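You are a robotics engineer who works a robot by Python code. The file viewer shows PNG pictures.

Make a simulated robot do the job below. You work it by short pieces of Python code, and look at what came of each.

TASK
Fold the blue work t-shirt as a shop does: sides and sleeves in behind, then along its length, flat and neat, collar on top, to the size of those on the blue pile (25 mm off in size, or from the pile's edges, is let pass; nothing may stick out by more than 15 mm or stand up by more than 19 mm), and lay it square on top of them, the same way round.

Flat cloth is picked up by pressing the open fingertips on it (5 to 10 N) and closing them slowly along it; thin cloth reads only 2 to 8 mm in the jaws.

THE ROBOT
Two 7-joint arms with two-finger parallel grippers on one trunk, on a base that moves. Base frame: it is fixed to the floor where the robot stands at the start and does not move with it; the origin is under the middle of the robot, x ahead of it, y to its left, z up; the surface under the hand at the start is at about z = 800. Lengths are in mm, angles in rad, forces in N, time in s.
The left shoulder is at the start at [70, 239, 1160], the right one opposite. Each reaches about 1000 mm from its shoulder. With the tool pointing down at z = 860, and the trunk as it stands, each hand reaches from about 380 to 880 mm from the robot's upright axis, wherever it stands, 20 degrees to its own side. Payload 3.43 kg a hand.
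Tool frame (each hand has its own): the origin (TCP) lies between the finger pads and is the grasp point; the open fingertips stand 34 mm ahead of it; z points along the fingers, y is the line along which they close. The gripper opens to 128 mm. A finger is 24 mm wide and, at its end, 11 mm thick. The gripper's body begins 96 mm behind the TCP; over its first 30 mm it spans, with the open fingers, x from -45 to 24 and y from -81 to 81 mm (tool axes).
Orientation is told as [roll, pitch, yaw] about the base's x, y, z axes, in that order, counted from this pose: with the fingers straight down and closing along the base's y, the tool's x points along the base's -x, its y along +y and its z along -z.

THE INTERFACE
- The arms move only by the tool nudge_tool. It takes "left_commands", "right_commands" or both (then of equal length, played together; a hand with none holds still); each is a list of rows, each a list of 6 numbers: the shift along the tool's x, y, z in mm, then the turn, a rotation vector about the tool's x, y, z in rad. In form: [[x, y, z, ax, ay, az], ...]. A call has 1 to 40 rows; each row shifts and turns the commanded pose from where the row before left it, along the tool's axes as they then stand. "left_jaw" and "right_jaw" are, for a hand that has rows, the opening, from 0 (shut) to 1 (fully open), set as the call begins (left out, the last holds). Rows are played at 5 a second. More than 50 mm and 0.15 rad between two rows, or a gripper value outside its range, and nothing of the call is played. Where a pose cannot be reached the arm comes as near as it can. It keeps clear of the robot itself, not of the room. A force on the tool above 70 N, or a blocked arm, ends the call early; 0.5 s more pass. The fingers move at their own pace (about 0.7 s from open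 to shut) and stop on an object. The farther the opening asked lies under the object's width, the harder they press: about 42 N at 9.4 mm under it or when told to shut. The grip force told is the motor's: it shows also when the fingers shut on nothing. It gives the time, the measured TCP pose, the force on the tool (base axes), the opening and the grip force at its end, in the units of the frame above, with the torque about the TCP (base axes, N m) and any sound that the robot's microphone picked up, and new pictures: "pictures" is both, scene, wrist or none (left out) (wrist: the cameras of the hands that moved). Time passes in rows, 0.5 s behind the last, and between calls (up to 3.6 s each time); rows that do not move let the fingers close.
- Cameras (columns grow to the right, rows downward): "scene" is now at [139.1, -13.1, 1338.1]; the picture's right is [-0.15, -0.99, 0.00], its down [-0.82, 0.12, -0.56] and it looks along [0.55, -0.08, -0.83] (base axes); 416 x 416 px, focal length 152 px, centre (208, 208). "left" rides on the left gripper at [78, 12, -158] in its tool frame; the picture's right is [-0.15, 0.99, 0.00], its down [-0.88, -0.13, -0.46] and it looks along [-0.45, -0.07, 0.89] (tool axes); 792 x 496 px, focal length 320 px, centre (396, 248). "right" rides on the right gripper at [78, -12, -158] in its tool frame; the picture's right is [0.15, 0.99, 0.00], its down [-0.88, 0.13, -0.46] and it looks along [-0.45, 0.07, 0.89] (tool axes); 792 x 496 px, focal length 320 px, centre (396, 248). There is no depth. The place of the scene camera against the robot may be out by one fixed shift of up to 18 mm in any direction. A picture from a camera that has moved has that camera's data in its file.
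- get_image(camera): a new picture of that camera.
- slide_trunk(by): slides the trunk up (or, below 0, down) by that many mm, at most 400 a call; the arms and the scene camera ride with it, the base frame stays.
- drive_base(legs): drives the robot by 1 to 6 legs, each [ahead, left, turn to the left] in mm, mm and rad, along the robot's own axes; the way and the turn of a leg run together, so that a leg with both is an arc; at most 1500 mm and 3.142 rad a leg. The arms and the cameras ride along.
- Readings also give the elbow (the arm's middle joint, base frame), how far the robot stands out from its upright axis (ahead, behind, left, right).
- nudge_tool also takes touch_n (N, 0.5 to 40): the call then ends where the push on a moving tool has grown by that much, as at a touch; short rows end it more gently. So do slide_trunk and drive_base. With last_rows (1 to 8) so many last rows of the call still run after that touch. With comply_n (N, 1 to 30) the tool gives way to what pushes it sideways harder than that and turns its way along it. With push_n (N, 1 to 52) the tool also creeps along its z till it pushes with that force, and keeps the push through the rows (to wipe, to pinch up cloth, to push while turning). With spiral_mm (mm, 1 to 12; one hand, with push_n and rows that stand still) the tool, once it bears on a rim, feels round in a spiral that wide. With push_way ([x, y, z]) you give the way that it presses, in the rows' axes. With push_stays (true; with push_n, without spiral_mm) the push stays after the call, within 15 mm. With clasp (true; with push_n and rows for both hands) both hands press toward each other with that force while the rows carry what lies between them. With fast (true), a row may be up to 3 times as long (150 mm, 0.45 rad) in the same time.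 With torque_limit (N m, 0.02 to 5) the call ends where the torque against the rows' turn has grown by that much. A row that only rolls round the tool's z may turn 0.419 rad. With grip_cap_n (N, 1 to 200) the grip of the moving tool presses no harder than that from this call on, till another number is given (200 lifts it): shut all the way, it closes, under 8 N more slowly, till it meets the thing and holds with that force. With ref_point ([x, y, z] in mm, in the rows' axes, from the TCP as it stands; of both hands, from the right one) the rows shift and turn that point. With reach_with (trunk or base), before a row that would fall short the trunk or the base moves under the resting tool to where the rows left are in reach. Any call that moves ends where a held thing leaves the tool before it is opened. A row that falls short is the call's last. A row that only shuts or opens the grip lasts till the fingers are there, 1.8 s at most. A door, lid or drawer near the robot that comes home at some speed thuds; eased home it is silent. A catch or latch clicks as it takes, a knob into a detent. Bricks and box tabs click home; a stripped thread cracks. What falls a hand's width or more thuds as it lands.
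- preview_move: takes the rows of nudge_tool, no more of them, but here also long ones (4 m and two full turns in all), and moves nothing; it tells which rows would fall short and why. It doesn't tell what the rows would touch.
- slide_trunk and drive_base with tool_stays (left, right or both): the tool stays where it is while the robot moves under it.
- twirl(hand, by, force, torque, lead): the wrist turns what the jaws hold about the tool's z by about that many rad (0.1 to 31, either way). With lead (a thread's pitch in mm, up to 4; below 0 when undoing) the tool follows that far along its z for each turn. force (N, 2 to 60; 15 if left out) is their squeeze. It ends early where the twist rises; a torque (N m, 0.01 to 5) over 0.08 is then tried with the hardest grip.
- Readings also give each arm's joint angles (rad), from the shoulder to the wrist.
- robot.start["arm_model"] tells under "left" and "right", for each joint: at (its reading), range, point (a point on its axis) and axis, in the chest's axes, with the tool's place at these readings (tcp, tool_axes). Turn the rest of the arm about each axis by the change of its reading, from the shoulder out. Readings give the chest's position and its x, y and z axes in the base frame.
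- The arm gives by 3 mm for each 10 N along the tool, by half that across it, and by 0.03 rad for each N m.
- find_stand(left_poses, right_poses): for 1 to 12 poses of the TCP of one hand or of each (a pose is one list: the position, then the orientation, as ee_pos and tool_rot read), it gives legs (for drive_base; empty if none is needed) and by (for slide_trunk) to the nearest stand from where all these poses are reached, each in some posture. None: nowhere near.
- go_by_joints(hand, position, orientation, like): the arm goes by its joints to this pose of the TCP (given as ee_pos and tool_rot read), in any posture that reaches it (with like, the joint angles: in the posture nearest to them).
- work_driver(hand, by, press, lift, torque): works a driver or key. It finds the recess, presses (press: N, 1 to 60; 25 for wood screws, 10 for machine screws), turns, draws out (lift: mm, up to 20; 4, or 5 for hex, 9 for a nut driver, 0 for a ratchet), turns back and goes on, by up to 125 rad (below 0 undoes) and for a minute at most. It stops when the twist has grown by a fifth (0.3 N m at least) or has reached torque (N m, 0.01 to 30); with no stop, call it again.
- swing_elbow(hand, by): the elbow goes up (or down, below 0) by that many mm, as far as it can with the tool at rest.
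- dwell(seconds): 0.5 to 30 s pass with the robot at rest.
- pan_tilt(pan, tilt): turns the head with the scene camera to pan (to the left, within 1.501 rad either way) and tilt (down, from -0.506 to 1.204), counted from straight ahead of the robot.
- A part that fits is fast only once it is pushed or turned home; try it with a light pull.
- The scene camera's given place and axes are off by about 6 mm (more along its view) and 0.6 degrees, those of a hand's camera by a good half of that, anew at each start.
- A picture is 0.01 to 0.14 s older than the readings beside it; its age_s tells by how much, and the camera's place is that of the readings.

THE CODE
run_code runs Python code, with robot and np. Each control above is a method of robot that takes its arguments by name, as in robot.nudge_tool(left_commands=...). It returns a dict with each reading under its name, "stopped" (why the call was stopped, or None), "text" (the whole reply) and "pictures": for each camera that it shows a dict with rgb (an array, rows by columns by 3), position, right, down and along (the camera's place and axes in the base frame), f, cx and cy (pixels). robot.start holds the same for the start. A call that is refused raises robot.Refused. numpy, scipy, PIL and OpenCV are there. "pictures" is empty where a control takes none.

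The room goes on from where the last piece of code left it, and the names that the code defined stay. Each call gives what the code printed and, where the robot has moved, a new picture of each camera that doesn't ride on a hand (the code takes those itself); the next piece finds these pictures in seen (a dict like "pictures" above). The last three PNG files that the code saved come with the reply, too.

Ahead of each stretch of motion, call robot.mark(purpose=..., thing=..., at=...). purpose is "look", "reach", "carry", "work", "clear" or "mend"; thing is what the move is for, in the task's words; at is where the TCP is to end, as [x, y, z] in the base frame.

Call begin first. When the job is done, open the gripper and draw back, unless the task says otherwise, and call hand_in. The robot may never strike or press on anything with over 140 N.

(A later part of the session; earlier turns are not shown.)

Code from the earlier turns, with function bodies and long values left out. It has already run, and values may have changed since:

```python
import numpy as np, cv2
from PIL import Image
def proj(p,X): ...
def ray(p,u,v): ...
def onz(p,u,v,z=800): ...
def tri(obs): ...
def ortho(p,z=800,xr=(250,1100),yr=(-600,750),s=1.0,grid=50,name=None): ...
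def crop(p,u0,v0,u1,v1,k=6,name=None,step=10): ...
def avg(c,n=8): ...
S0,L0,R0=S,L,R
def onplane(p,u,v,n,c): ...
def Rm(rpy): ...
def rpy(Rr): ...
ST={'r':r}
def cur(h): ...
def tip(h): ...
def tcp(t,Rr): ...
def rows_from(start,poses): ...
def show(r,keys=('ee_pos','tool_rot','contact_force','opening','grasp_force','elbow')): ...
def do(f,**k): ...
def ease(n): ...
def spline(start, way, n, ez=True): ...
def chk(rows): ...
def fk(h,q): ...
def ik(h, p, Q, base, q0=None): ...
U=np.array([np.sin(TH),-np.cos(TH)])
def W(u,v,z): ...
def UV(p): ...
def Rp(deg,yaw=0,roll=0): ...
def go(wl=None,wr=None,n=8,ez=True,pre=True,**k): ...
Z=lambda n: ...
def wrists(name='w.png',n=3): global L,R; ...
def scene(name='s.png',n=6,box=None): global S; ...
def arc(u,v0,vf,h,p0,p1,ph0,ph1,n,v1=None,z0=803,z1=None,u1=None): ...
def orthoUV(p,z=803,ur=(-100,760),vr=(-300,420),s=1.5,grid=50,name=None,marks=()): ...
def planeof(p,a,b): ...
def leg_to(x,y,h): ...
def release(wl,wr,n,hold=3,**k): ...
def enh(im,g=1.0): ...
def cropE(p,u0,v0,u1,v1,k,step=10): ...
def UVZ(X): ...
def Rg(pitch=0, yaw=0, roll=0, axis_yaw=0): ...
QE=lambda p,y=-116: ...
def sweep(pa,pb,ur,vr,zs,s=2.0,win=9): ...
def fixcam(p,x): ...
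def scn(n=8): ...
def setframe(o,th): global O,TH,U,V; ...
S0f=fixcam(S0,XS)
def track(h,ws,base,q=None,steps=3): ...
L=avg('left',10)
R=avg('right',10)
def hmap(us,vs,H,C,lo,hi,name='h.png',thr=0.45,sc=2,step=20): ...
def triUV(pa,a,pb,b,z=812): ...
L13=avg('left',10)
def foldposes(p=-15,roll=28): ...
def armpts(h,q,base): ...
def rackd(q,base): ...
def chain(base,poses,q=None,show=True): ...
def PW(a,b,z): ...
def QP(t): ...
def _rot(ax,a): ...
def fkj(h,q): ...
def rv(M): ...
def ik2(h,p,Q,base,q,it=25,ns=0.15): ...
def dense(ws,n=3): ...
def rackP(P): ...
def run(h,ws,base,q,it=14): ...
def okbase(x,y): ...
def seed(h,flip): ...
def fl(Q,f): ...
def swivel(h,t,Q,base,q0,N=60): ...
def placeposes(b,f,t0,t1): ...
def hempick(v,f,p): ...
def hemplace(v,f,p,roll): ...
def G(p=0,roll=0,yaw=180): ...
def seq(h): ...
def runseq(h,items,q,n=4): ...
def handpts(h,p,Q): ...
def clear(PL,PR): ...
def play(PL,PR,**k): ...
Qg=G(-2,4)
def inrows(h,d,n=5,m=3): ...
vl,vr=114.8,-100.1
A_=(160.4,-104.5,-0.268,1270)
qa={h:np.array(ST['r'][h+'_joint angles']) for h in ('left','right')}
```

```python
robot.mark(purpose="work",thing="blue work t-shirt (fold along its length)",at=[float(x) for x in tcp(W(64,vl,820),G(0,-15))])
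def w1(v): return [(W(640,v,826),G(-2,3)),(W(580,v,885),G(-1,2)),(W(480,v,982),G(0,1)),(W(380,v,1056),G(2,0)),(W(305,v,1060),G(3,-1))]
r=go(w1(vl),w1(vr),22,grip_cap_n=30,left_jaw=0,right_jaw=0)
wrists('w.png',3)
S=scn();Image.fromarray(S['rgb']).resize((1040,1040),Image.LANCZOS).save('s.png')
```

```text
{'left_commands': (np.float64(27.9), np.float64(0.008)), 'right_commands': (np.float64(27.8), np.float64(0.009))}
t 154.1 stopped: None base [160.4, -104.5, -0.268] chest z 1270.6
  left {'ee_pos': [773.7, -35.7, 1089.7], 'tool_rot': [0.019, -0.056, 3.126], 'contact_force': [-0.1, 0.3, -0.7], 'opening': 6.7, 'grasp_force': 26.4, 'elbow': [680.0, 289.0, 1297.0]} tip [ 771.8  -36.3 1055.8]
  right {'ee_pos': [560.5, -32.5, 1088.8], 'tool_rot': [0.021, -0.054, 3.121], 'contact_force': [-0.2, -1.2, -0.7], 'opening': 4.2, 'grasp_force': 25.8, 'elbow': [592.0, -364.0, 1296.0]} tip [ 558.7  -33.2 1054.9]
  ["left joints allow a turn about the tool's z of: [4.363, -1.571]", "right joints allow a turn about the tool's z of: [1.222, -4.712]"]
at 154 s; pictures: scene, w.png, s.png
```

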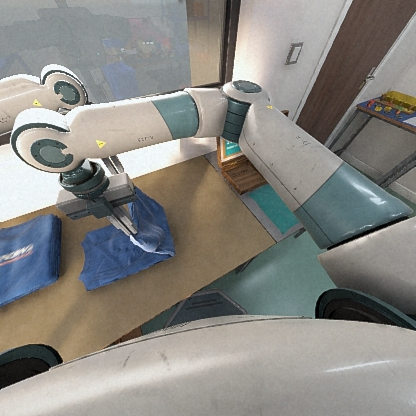

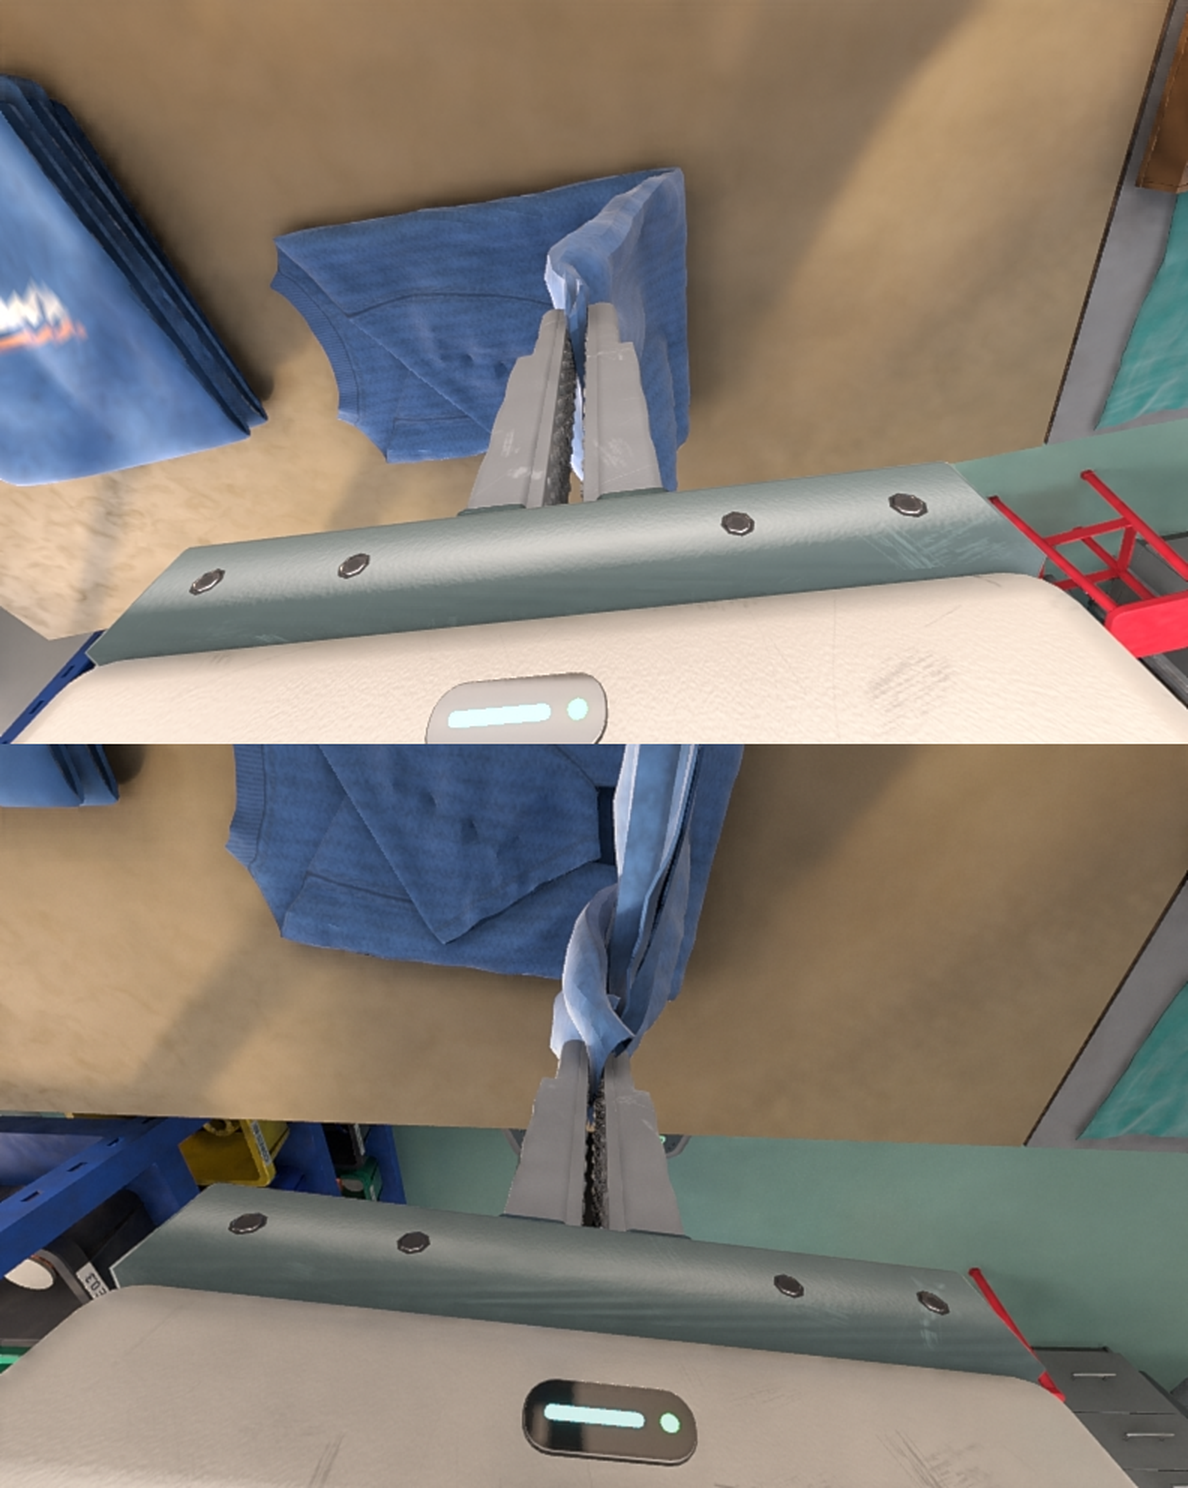

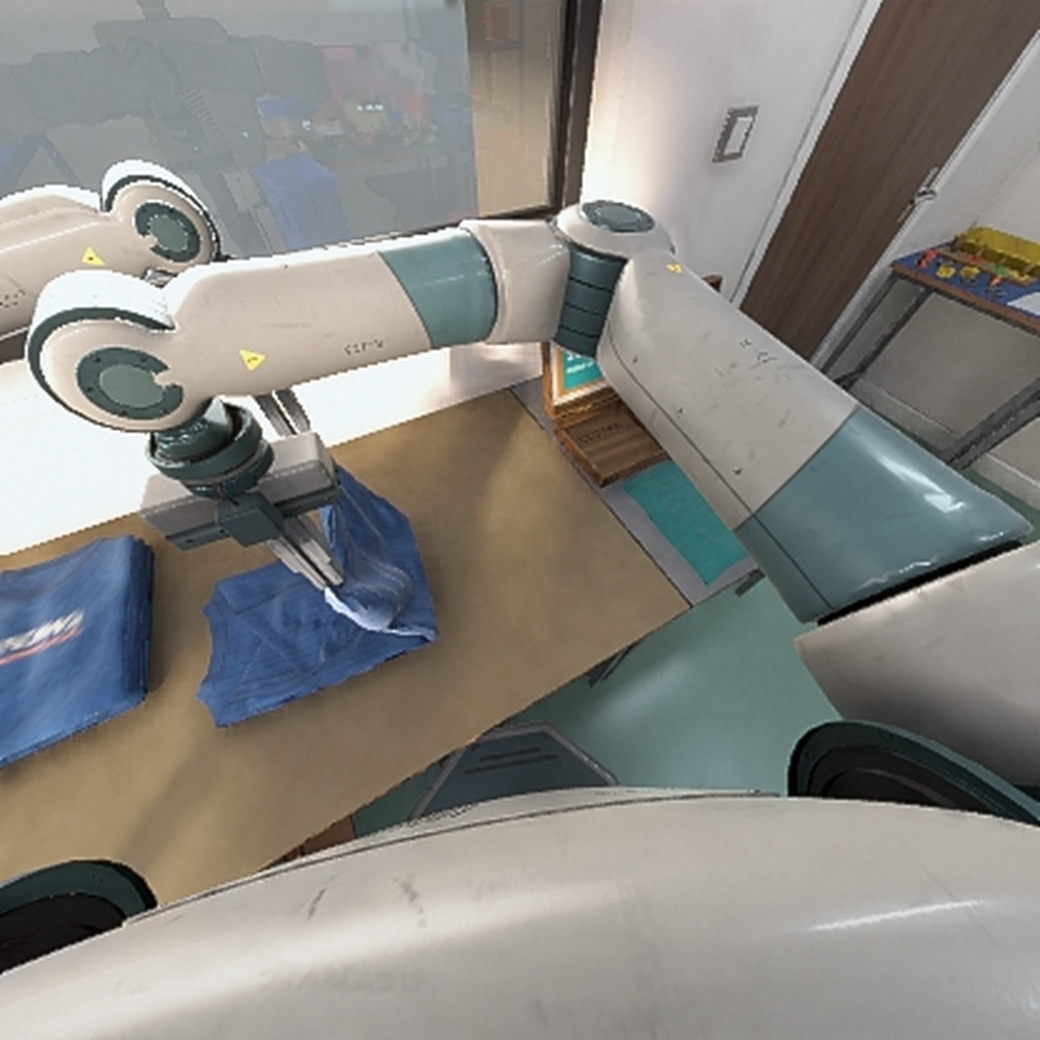

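```python
L14,R14=L,R
r=do(robot.drive_base,legs=[leg_to(152,-10,0.29)],tool_stays='both')
print(UVZ(tip('left')),UVZ(tip('right')))
wrists('w.png',6)
a=orthoUV(L,z=804,ur=(-40,440),vr=(-180,190),s=2,grid=20);b=orthoUV(R,z=804,ur=(-40,440),vr=(-180,190),s=2,grid=20)
Image.fromarray(np.vstack([a,b])).save('o.png')
```

```text
t 159.7 stopped: None base [148.4, -7.4, 0.287] chest z 1270.6
  left {'ee_pos': [774.4, -37.0, 1089.6], 'tool_rot': [0.024, -0.049, 3.129], 'contact_force': [-0.7, 0.3, -0.4], 'opening': 6.7, 'grasp_force': 26.4, 'elbow': [578.0, 239.0, 1303.0]} tip [ 772.7  -37.8 1055.7]
  right {'ee_pos': [561.0, -33.5, 1088.9], 'tool_rot': [0.023, -0.056, 3.122], 'contact_force': [-0.3, 0.2, 0.4], 'opening': 4.2, 'grasp_force': 26.5, 'elbow': [698.0, -338.0, 1288.0]} tip [ 559.1  -34.2 1055. ]
[ 305.7  114.8 1055.7] [ 305.5  -98.9 1055. ]
at 160 s; pictures: scene, w.png, o.png
```

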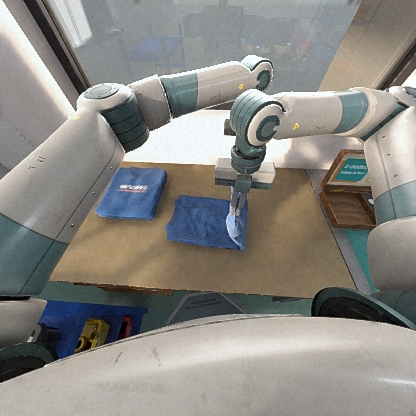

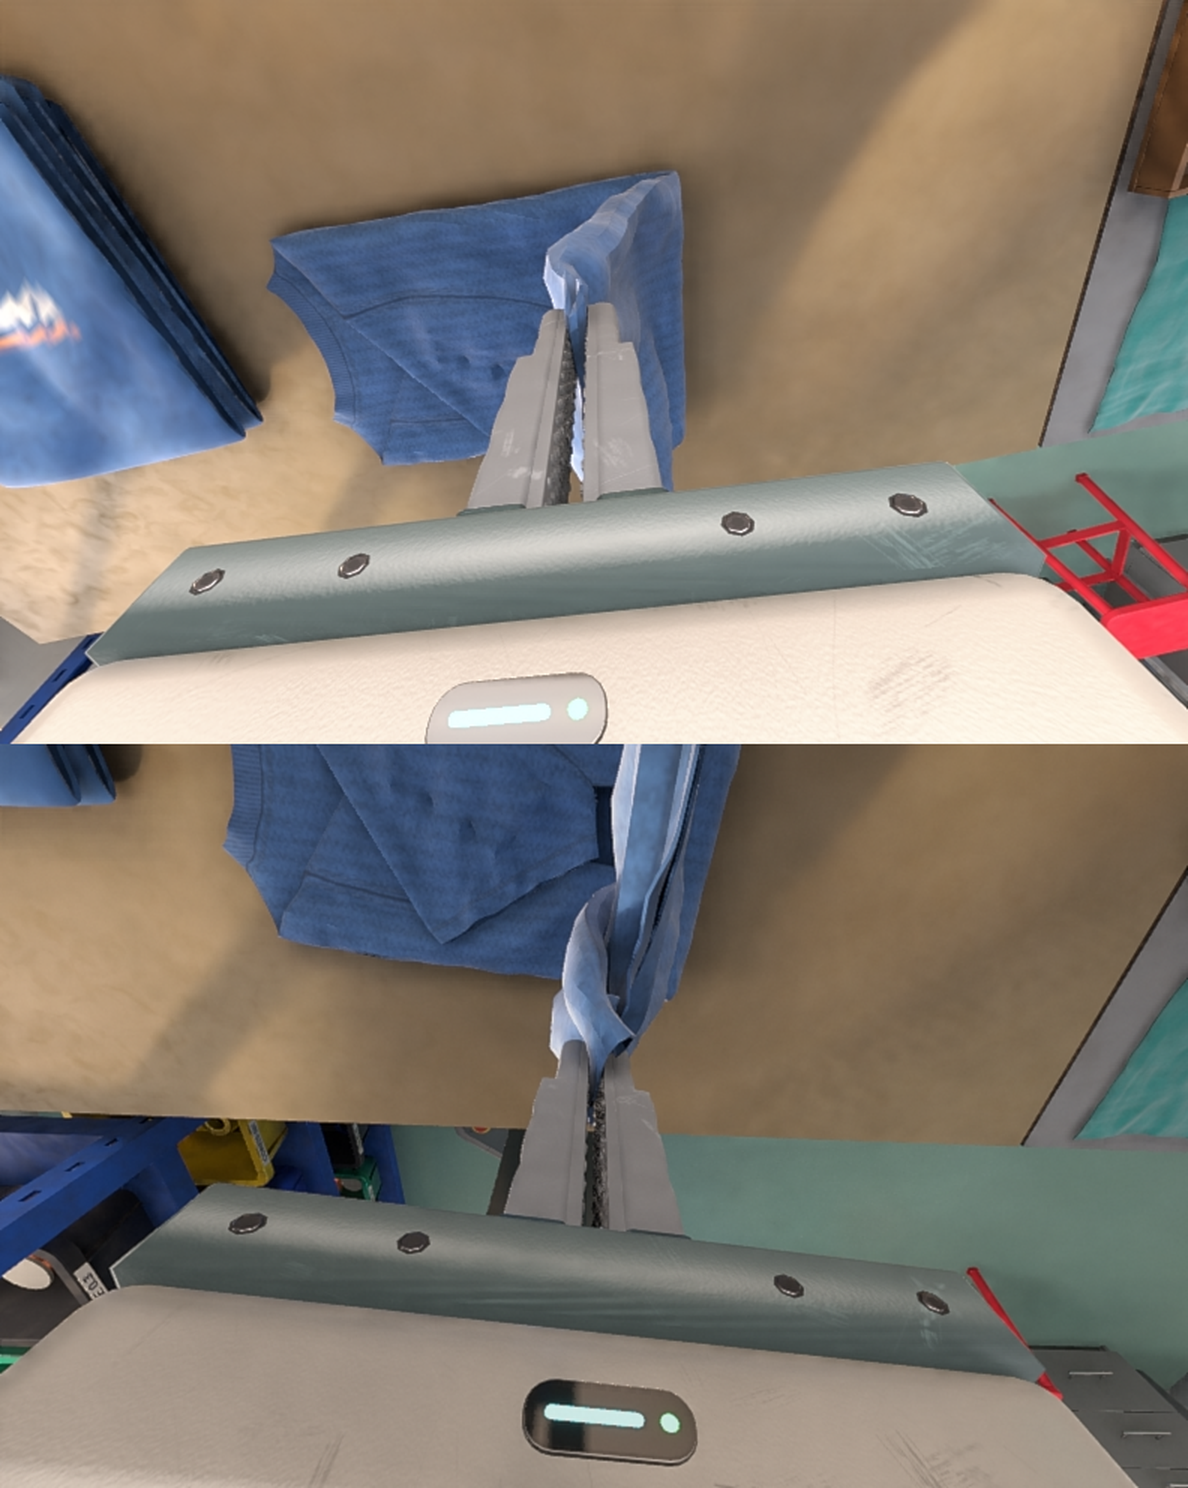

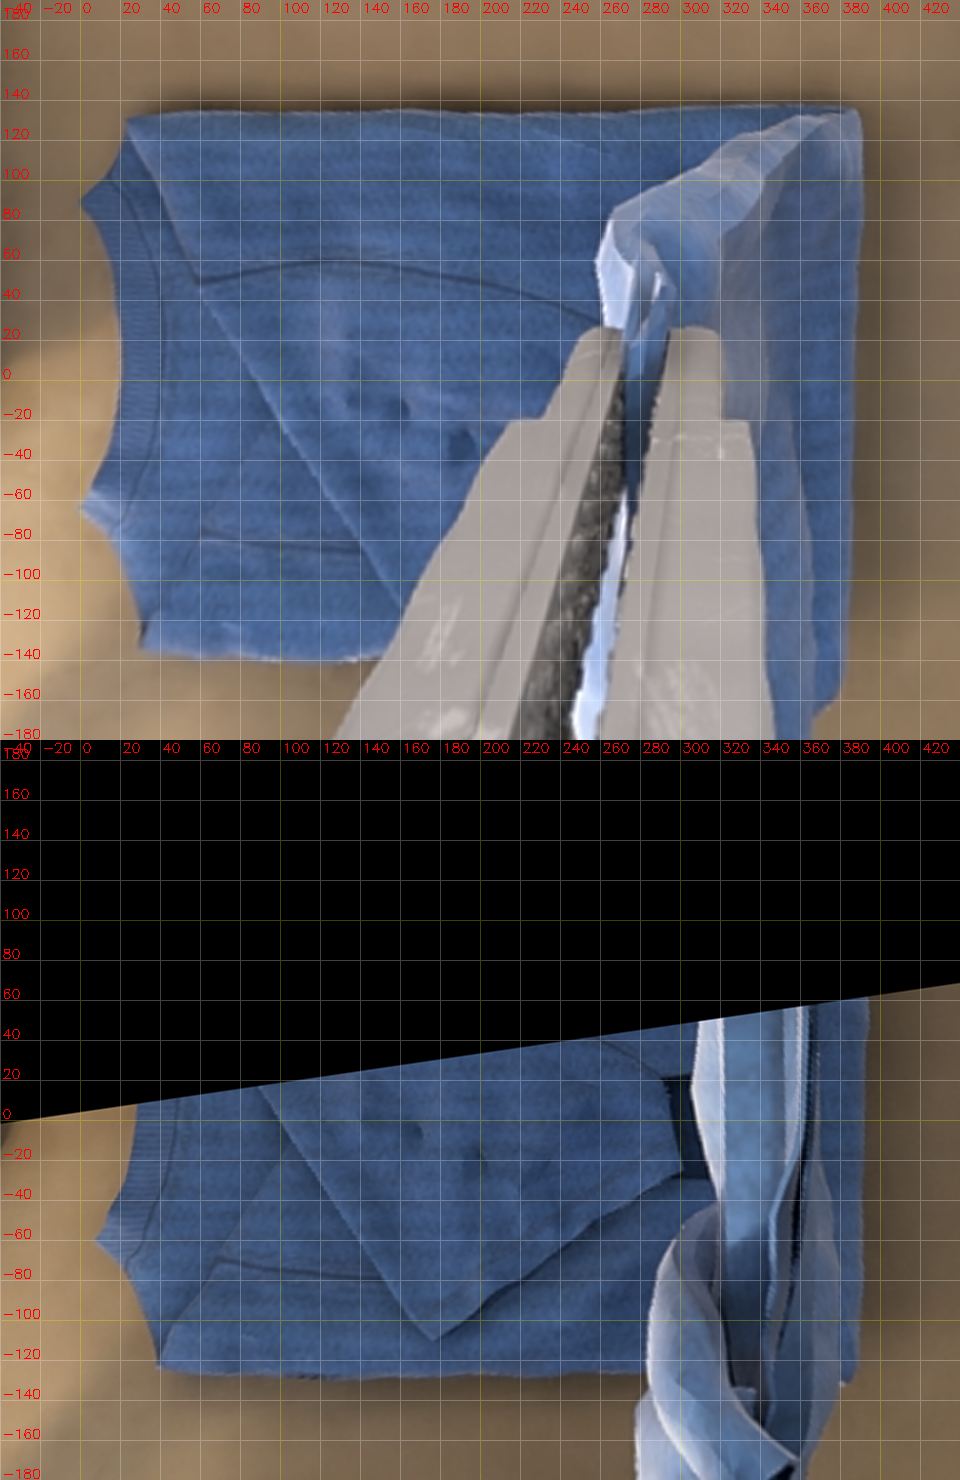

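```python
vl,vr=112,-102
def w2(v): return [(W(245,v,1016),G(2,-4)),(W(150,v,921),G(1,-10)),(W(98,v,858),G(0,-14)),(W(70,v,823),G(0,-16))]
r=go(w2(vl),w2(vr),20)
print(UVZ(tip('left')),UVZ(tip('right')))
wrists('w.png',6)
a=orthoUV(L,z=812,ur=(-40,440),vr=(-180,190),s=2,grid=20);b=orthoUV(R,z=812,ur=(-40,440),vr=(-180,190),s=2,grid=20)
Image.fromarray(np.vstack([a,b])).save('o.png')
S=scn();orthoUV(S,z=812,ur=(-60,460),vr=(-200,200),s=2,grid=20,name='s.png');
```

```text
{'left_commands': (np.float64(22.2), np.float64(0.018)), 'right_commands': (np.float64(22.2), np.float64(0.018))}
t 164.2 stopped: None base [148.4, -7.4, 0.287] chest z 1270.6
  left {'ee_pos': [773.0, 208.5, 855.5], 'tool_rot': [0.281, 0.002, 3.128], 'contact_force': [-0.5, 0.0, 0.5], 'opening': 6.7, 'grasp_force': 26.2, 'elbow': [496.0, 462.0, 1145.0]} tip [772.9 199.1 822.8]
  right {'ee_pos': [559.2, 212.0, 855.7], 'tool_rot': [0.277, -0.002, 3.124], 'contact_force': [-0.3, -0.8, -0.2], 'opening': 4.2, 'grasp_force': 26.4, 'elbow': [660.0, -41.0, 1151.0]} tip [559.  202.7 823. ]
  ["left joints allow a turn about the tool's z of: [3.491, -2.269]", "right joints allow a turn about the tool's z of: [1.047, -4.887]"]
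[ 68.8 111.3 822.8] [  68.6 -102.7  823. ]
at 164 s; pictures: scene, w.png, o.png, s.png
```

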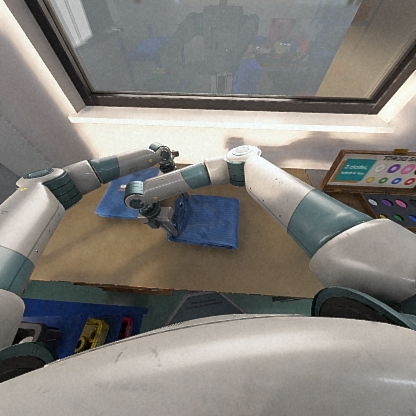

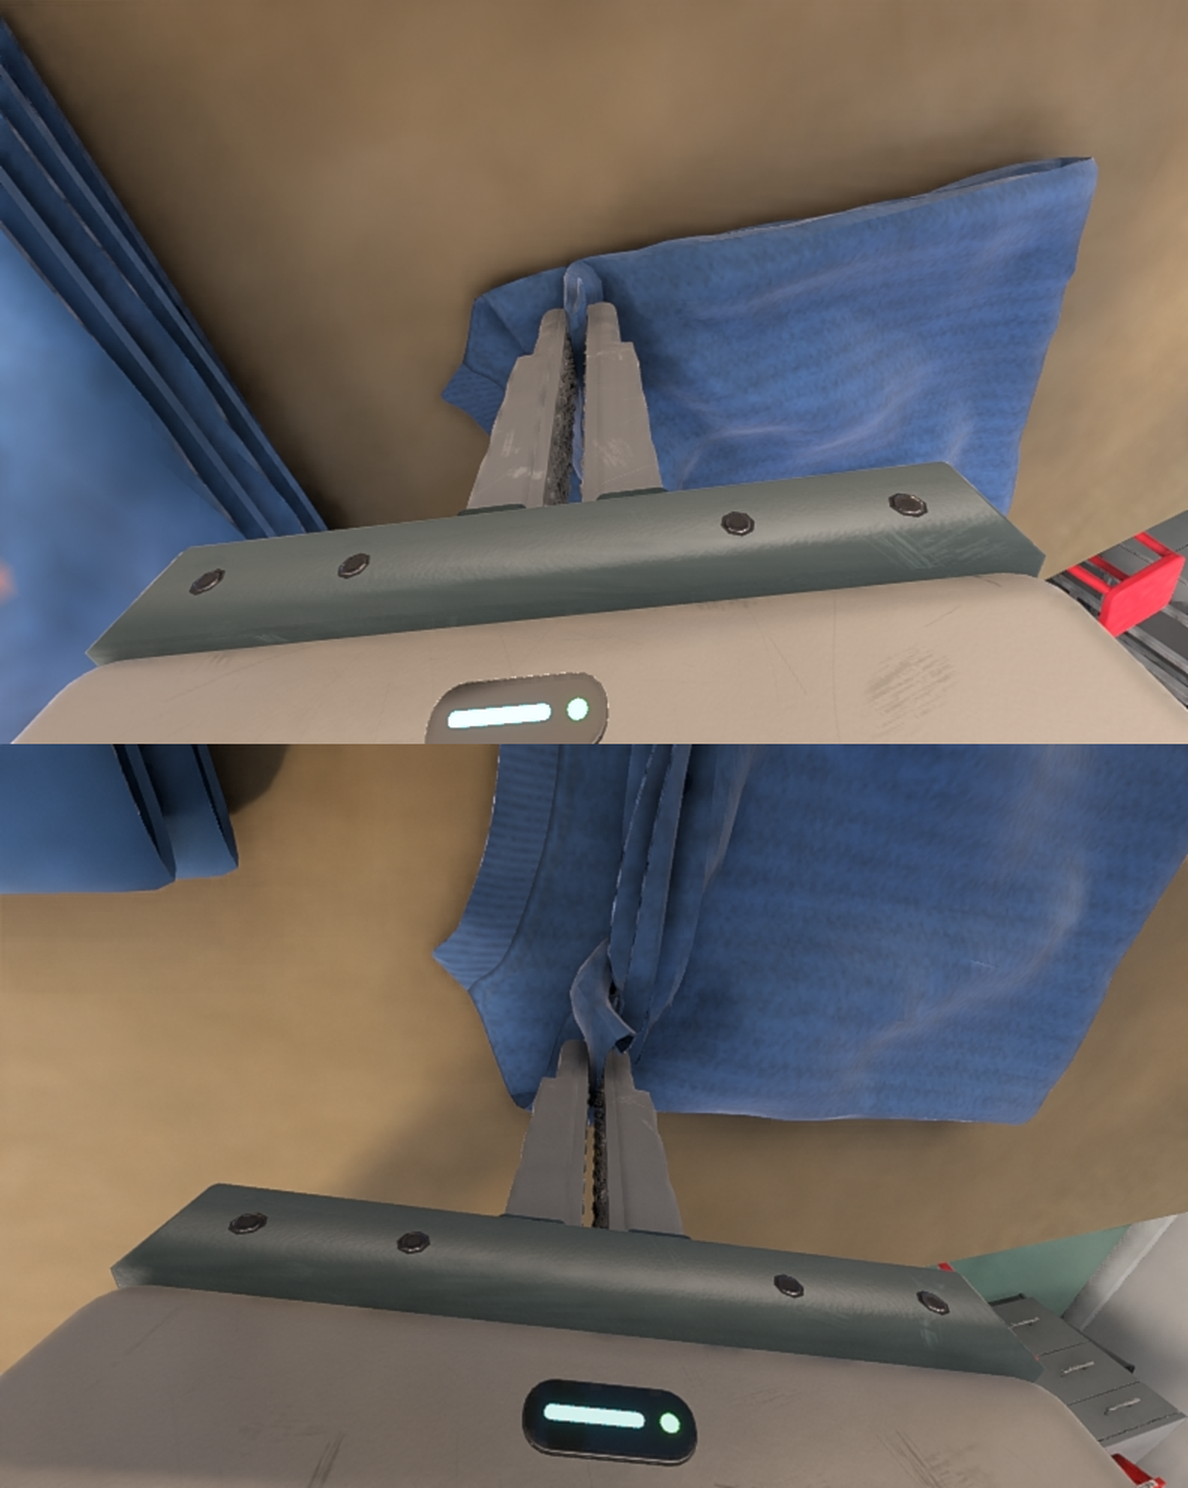

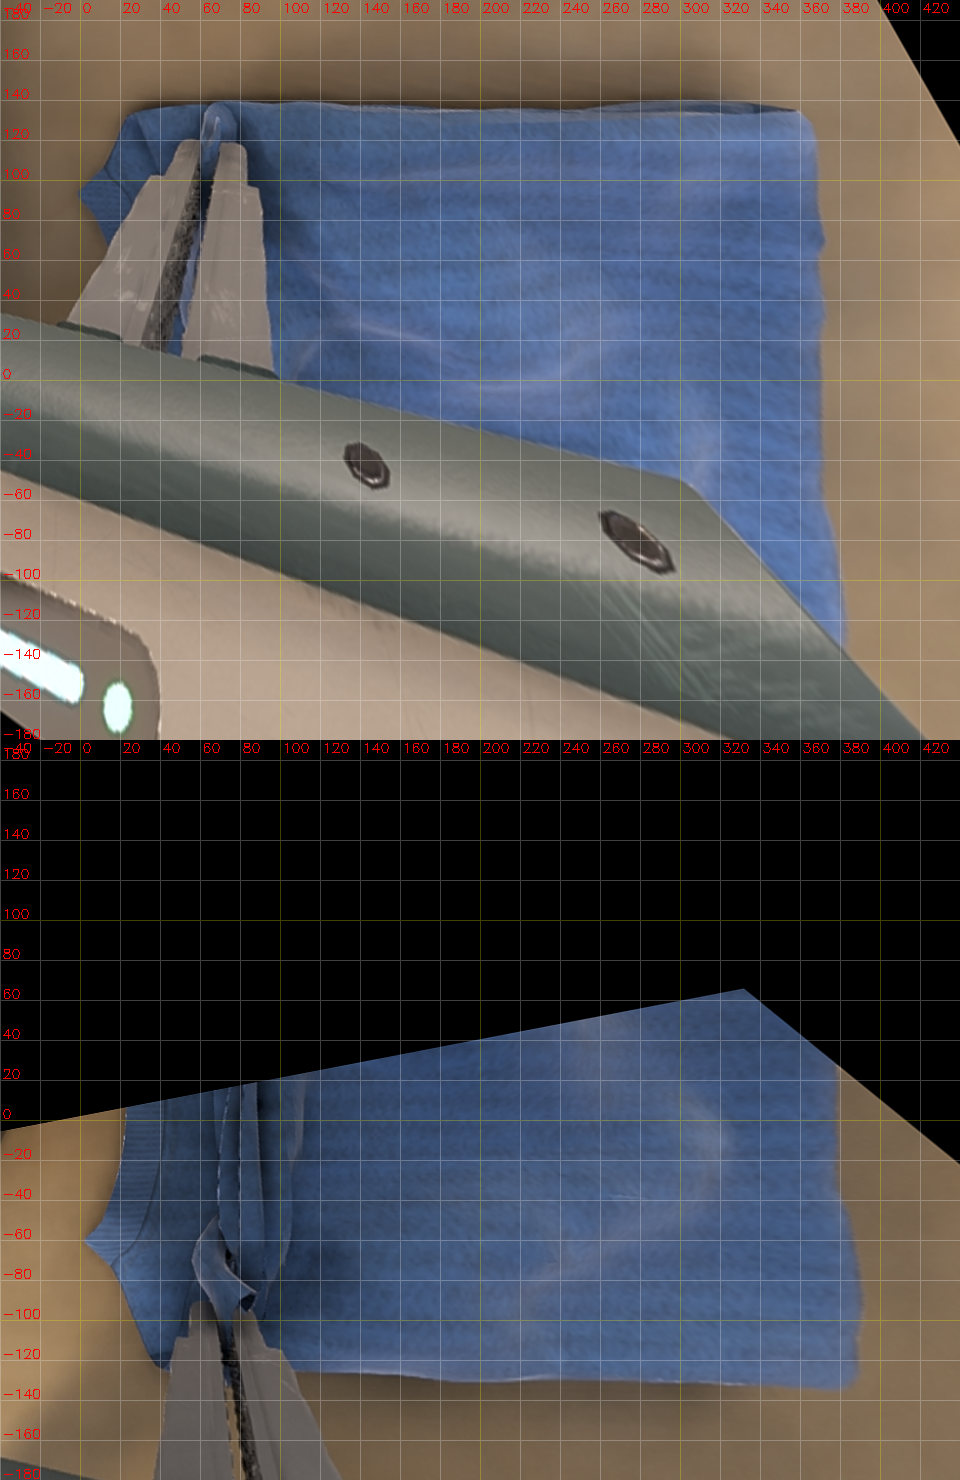

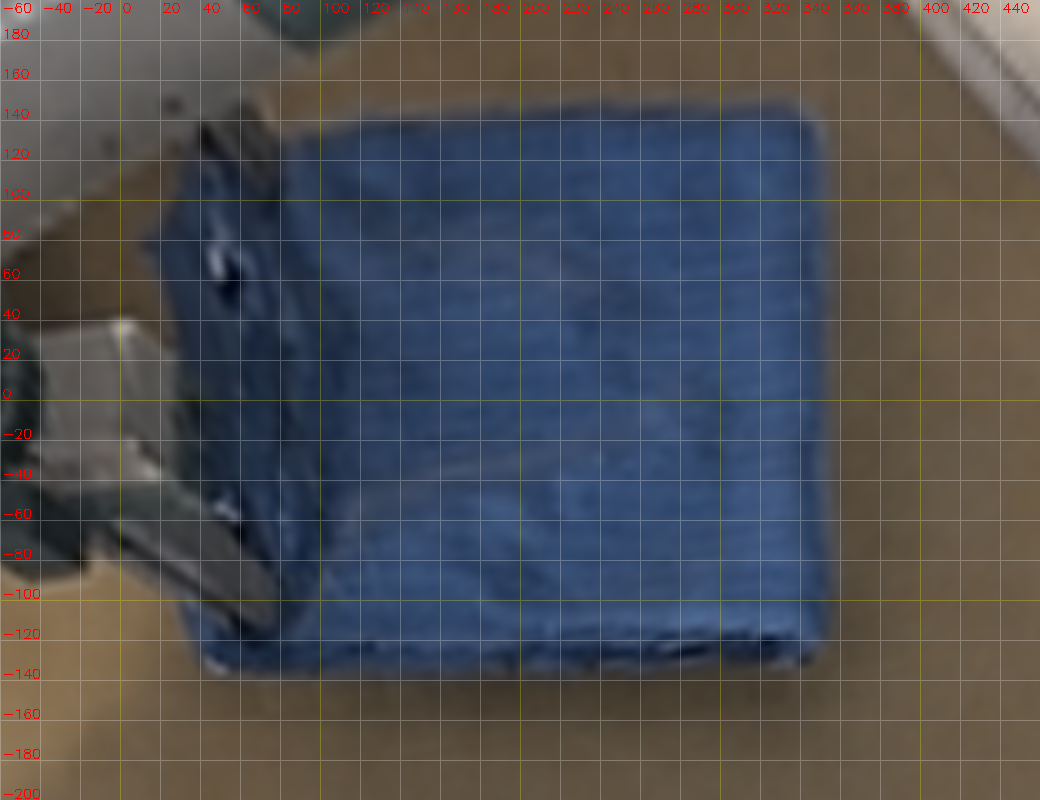

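```python
L15,R15=L,R
ims=[]
for p_ in (S0f,L14,L0,L13):
    ims.append(ortho(p_,z=848,xr=(560,1000),yr=(280,680),s=1.5))
Image.fromarray(np.vstack([np.hstack(ims[:2]),np.hstack(ims[2:])])).save('o.png')
for k in ['L0','L1','L2','L3','L5','L7','L9','R0','R1','R2','S0','S1','S2','S5','S7','S9']:
    p_=globals()[k];print(k,np.round(p_['position']),np.round(p_['along'],2))
```

```text
L0 [ 570.  195. 1272.] [ 0.45 -0.07 -0.89]
L1 [ 285.   68. 1036.] [ 0.52 -0.03 -0.86]
L2 [ 766.  104. 1110.] [ 0.21 -0.06 -0.98]
L3 [ 496.   76. 1044.] [ 0.61 -0.02 -0.8 ]
L5 [ 795.  118. 1048.] [-0.22 -0.09 -0.97]
L7 [ 405.   96. 1088.] [ 0.09 -0.06 -0.99]
L9 [ 763.   94. 1091.] [-0.05 -0.06 -1.  ]
R0 [ 365. -290. 1291.] [ 0.45  0.07 -0.89]
R1 [ 369. -419. 1017.] [ 0.66  0.11 -0.74]
R2 [ 756. -386. 1110.] [ 0.2   0.09 -0.98]
S0 [ 139.  -13. 1338.] [ 0.55 -0.08 -0.83]
S1 [ 120.   72. 1354.] [ 0.46  0.52 -0.72]
S2 [ 300. -104. 1338.] [ 0.56 -0.04 -0.83]
S5 [ 299. -104. 1337.] [ 0.56 -0.04 -0.83]
S7 [ 298. -104. 1447.] [ 0.56 -0.04 -0.83]
S9 [ 311. -109. 1459.] [ 0.55 -0.04 -0.83]
at 164 s; pictures: o.png
```

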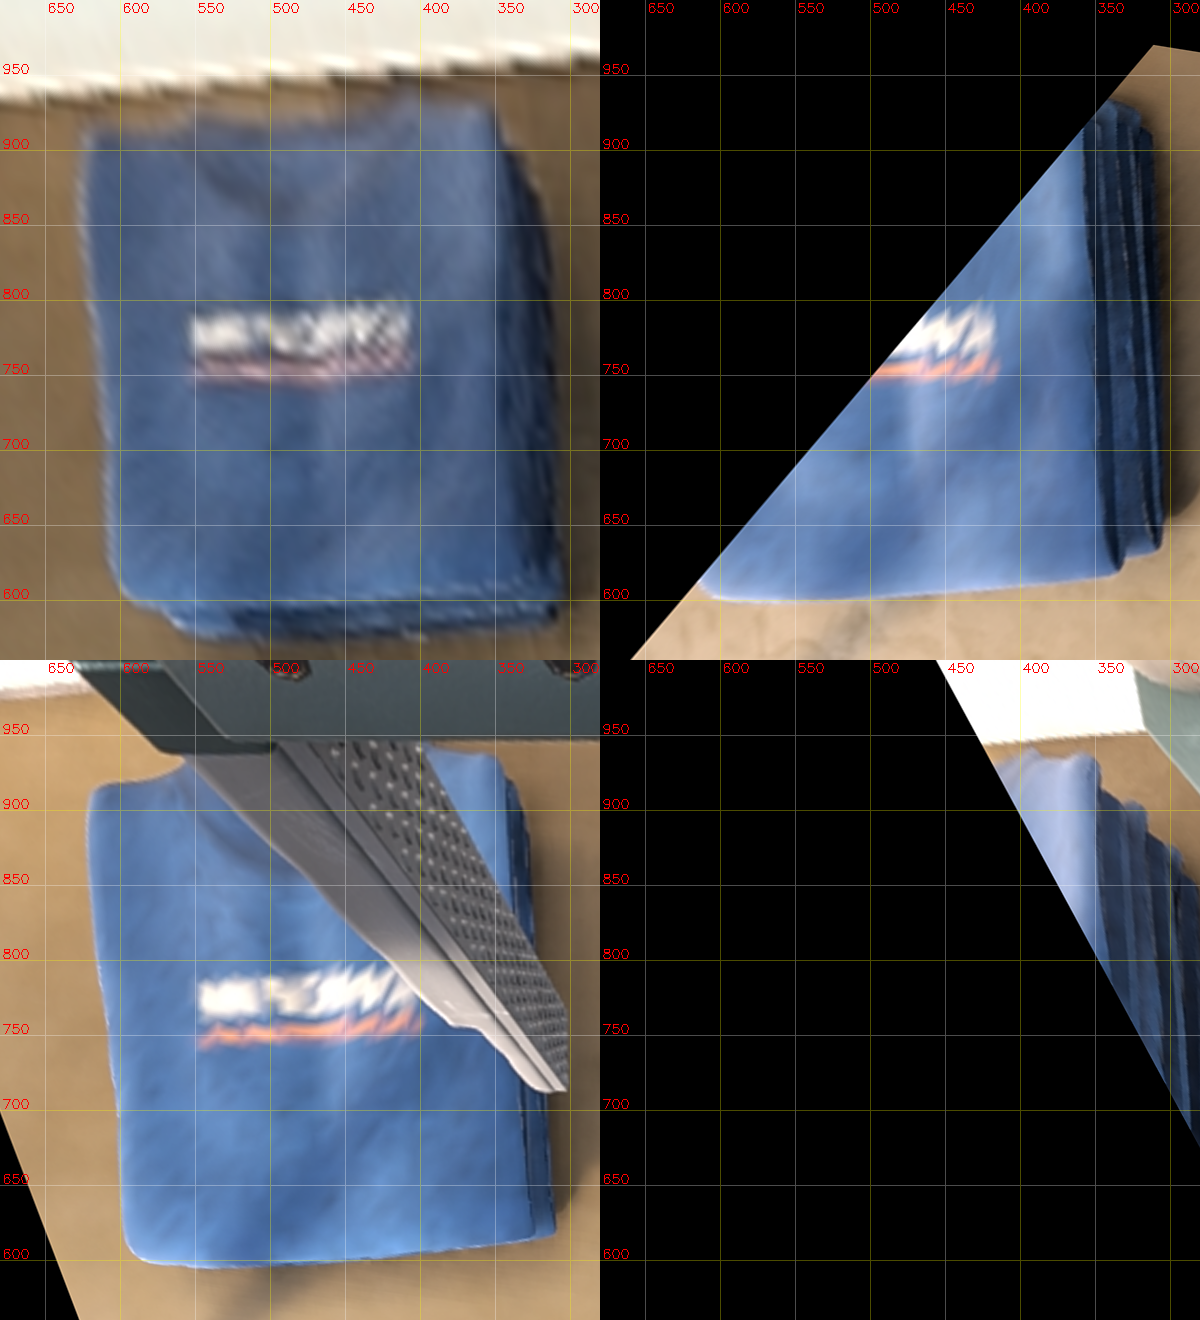

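```python
r=go([(W(63,vl-.5,821),G(0,-16))],[(W(63,vr-.5,821),G(0,-16))],3)
robot.mark(purpose="clear",thing="blue work t-shirt's hem",at=[float(x) for x in tcp(W(60,vl,905),G(0,-4))])
def w3(v): return [(W(35,v,819.5),G(0,-16)),(W(2,v,818),G(0,-16)),(W(-4,v,850),G(0,-13)),(W(60,v,905),G(0,-4))]
r=release(w3(vl),w3(vr),20,hold=3,left_jaw=28/128,right_jaw=28/128)
wrists('w.png',6)
a=orthoUV(L,z=812,ur=(-40,440),vr=(-180,190),s=2,grid=20);b=orthoUV(R,z=812,ur=(-40,440),vr=(-180,190),s=2,grid=20)
Image.fromarray(np.vstack([a,b])).save('o.png')
S=scn();orthoUV(S,z=812,ur=(-60,460),vr=(-200,200),s=2,grid=20,name='s.png');
```

```text
{'left_commands': (np.float64(2.6), np.float64(0.001)), 'right_commands': (np.float64(2.5), np.float64(0.002))}
t 165.3 stopped: None base [148.4, -7.4, 0.287] chest z 1270.6
  left {'ee_pos': [773.1, 213.9, 853.6], 'tool_rot': [0.281, 0.002, 3.128], 'contact_force': [-0.1, -0.2, 0.8], 'opening': 6.7, 'grasp_force': 25.7, 'elbow': [494.0, 465.0, 1144.0]} tip [773.  204.5 820.9]
  right {'ee_pos': [559.8, 217.3, 853.9], 'tool_rot': [0.277, -0.002, 3.124], 'contact_force': [0.0, -1.6, 0.3], 'opening': 4.2, 'grasp_force': 26.3, 'elbow': [657.0, -37.0, 1150.0]} tip [559.6 208.  821.2]
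  ["left joints allow a turn about the tool's z of: [3.491, -2.443]", "right joints allow a turn about the tool's z of: [1.047, -4.887]"]
{'left_commands': (np.float64(14.9), np.float64(0.021)), 'right_commands': (np.float64(14.9), np.float64(0.021))}
t 170.8 stopped: None base [148.4, -7.4, 0.287] chest z 1270.6
  left {'ee_pos': [774.2, 210.7, 938.4], 'tool_rot': [0.068, -0.004, 3.121], 'contact_force': [-0.1, 0.4, -0.1], 'opening': 27.6, 'grasp_force': 0.2, 'elbow': [520.0, 450.0, 1209.1]} tip [774.  208.4 904.5]
  right {'ee_pos': [559.1, 214.7, 938.6], 'tool_rot': [0.077, 0.005, 3.133], 'contact_force': [-0.6, -0.6, 0.8], 'opening': 28.1, 'grasp_force': 0.0, 'elbow': [686.0, -80.0, 1191.0]} tip [559.2 212.1 904.7]
  ["left joints allow a turn about the tool's z of: [3.665, -2.269]", "right joints allow a turn about the tool's z of: [1.047, -5.061]"]
at 171 s; pictures: scene, w.png, o.png, s.png
```

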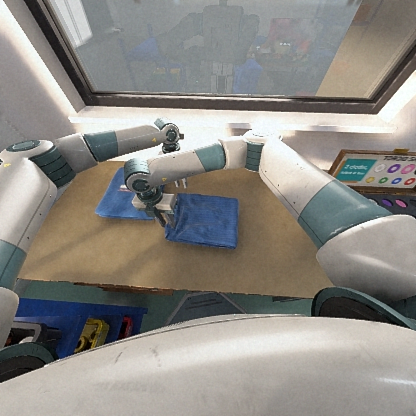

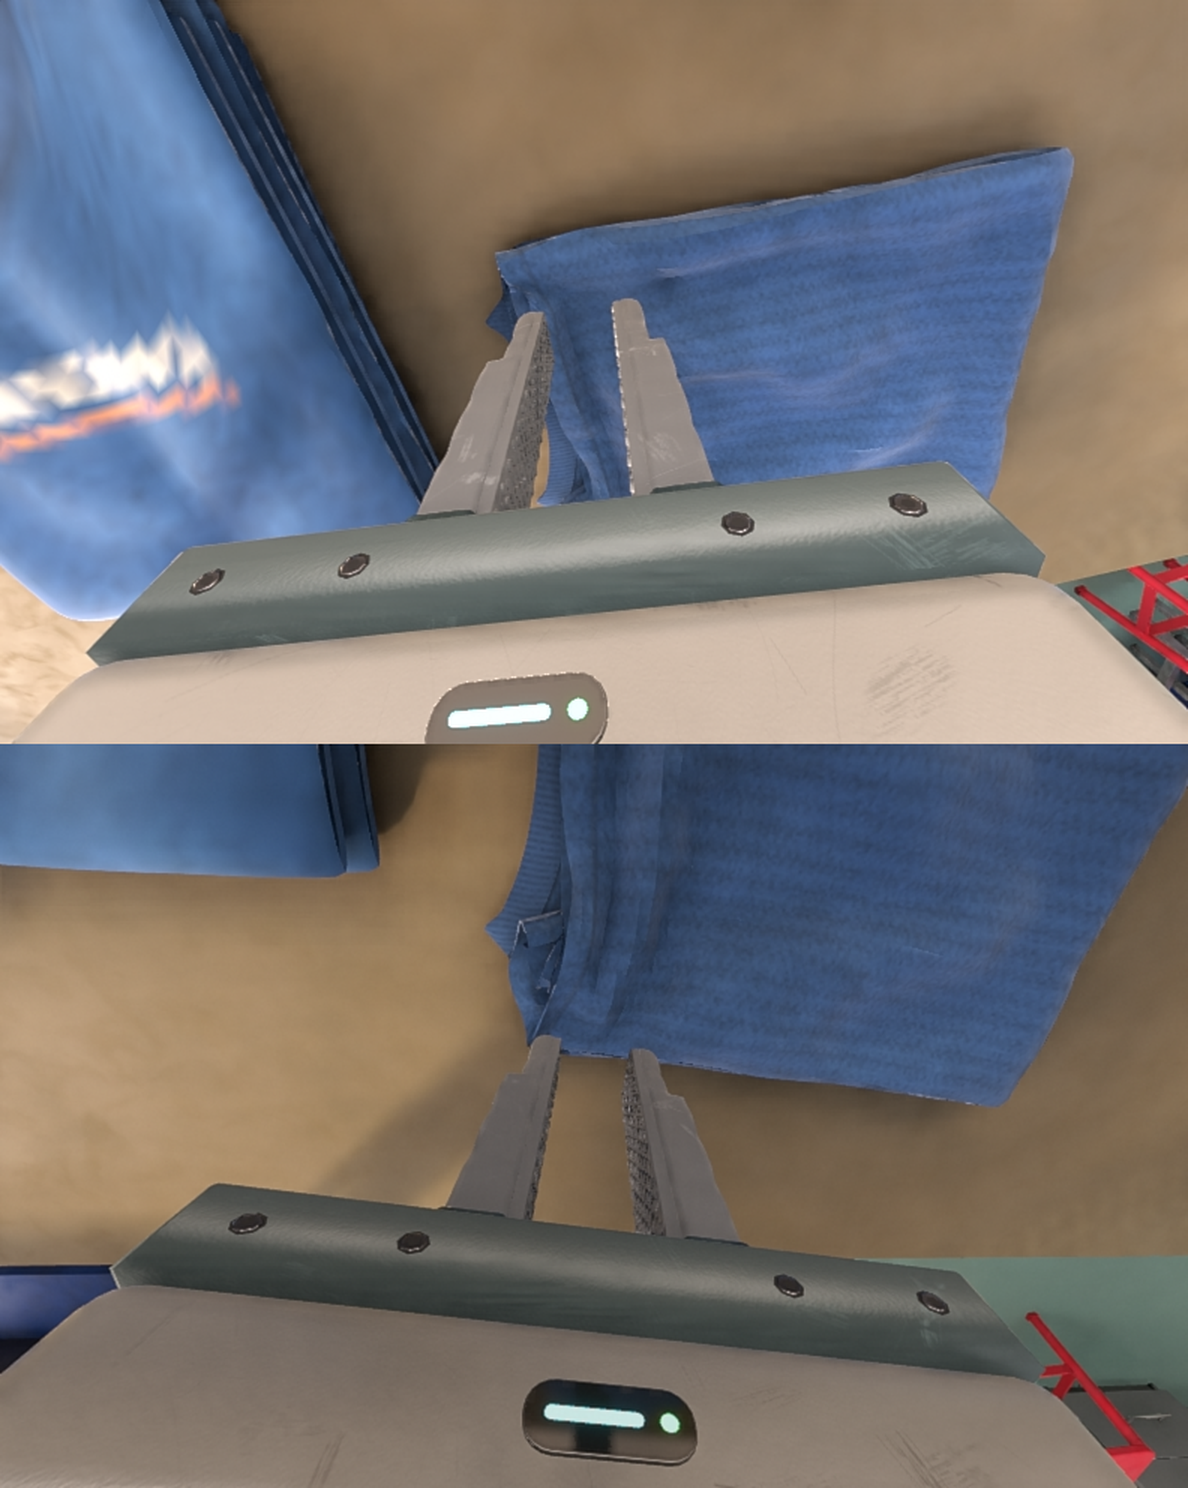

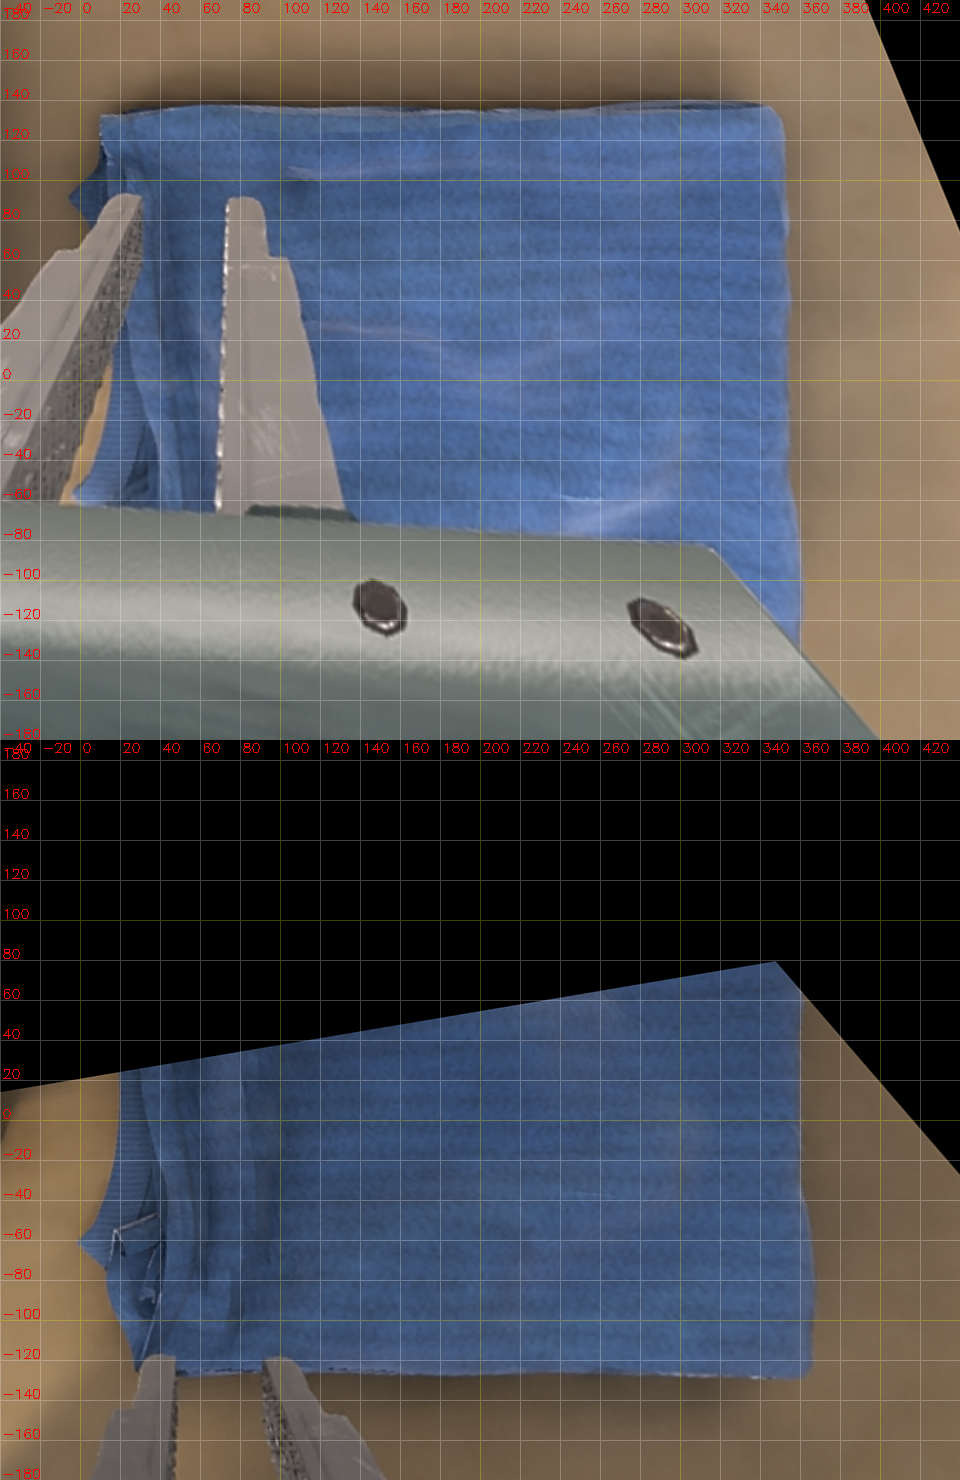

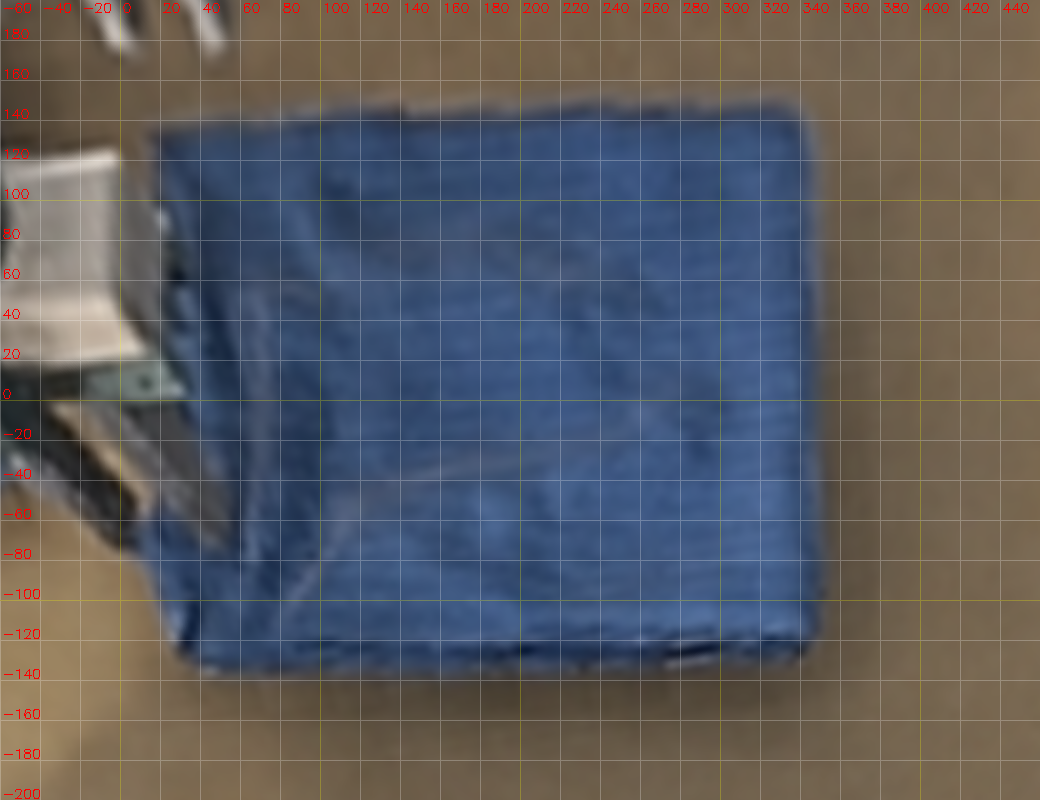

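```python
L16=avg('left',12);R16=avg('right',12)
def enh(p,box,k=5,lo=1,hi=99):
    x0,y0,x1,y1=box;im=p['rgb'][y0:y1,x0:x1].astype(float);b=im[...,2];m=(im[...,2]>im[...,0]+15)
    l,h_=np.percentile(b[m],lo),np.percentile(b[m],hi)
    g=np.clip((b-l)/(h_-l),0,1)*255
    o=np.where(m[...,None],g[...,None]*np.array([.8,.9,1]),im)
    return np.array(Image.fromarray(o.astype(np.uint8)).resize((o.shape[1]*k,o.shape[0]*k),Image.BICUBIC))
Image.fromarray(enh(R16,(300,0,520,230))).save('a.png')
Image.fromarray(enh(L16,(300,140,520,350))).save('b.png')
us,vs,H,C=sweep(L16,R16,(-10,370),(-80,70),np.arange(798,860,1.0),s=2.0,win=7)
hmap(us,vs,H,C,798,850,sc=1.6,thr=0.35)
```

```text
at 171 s; pictures: a.png, b.png, h.png
```

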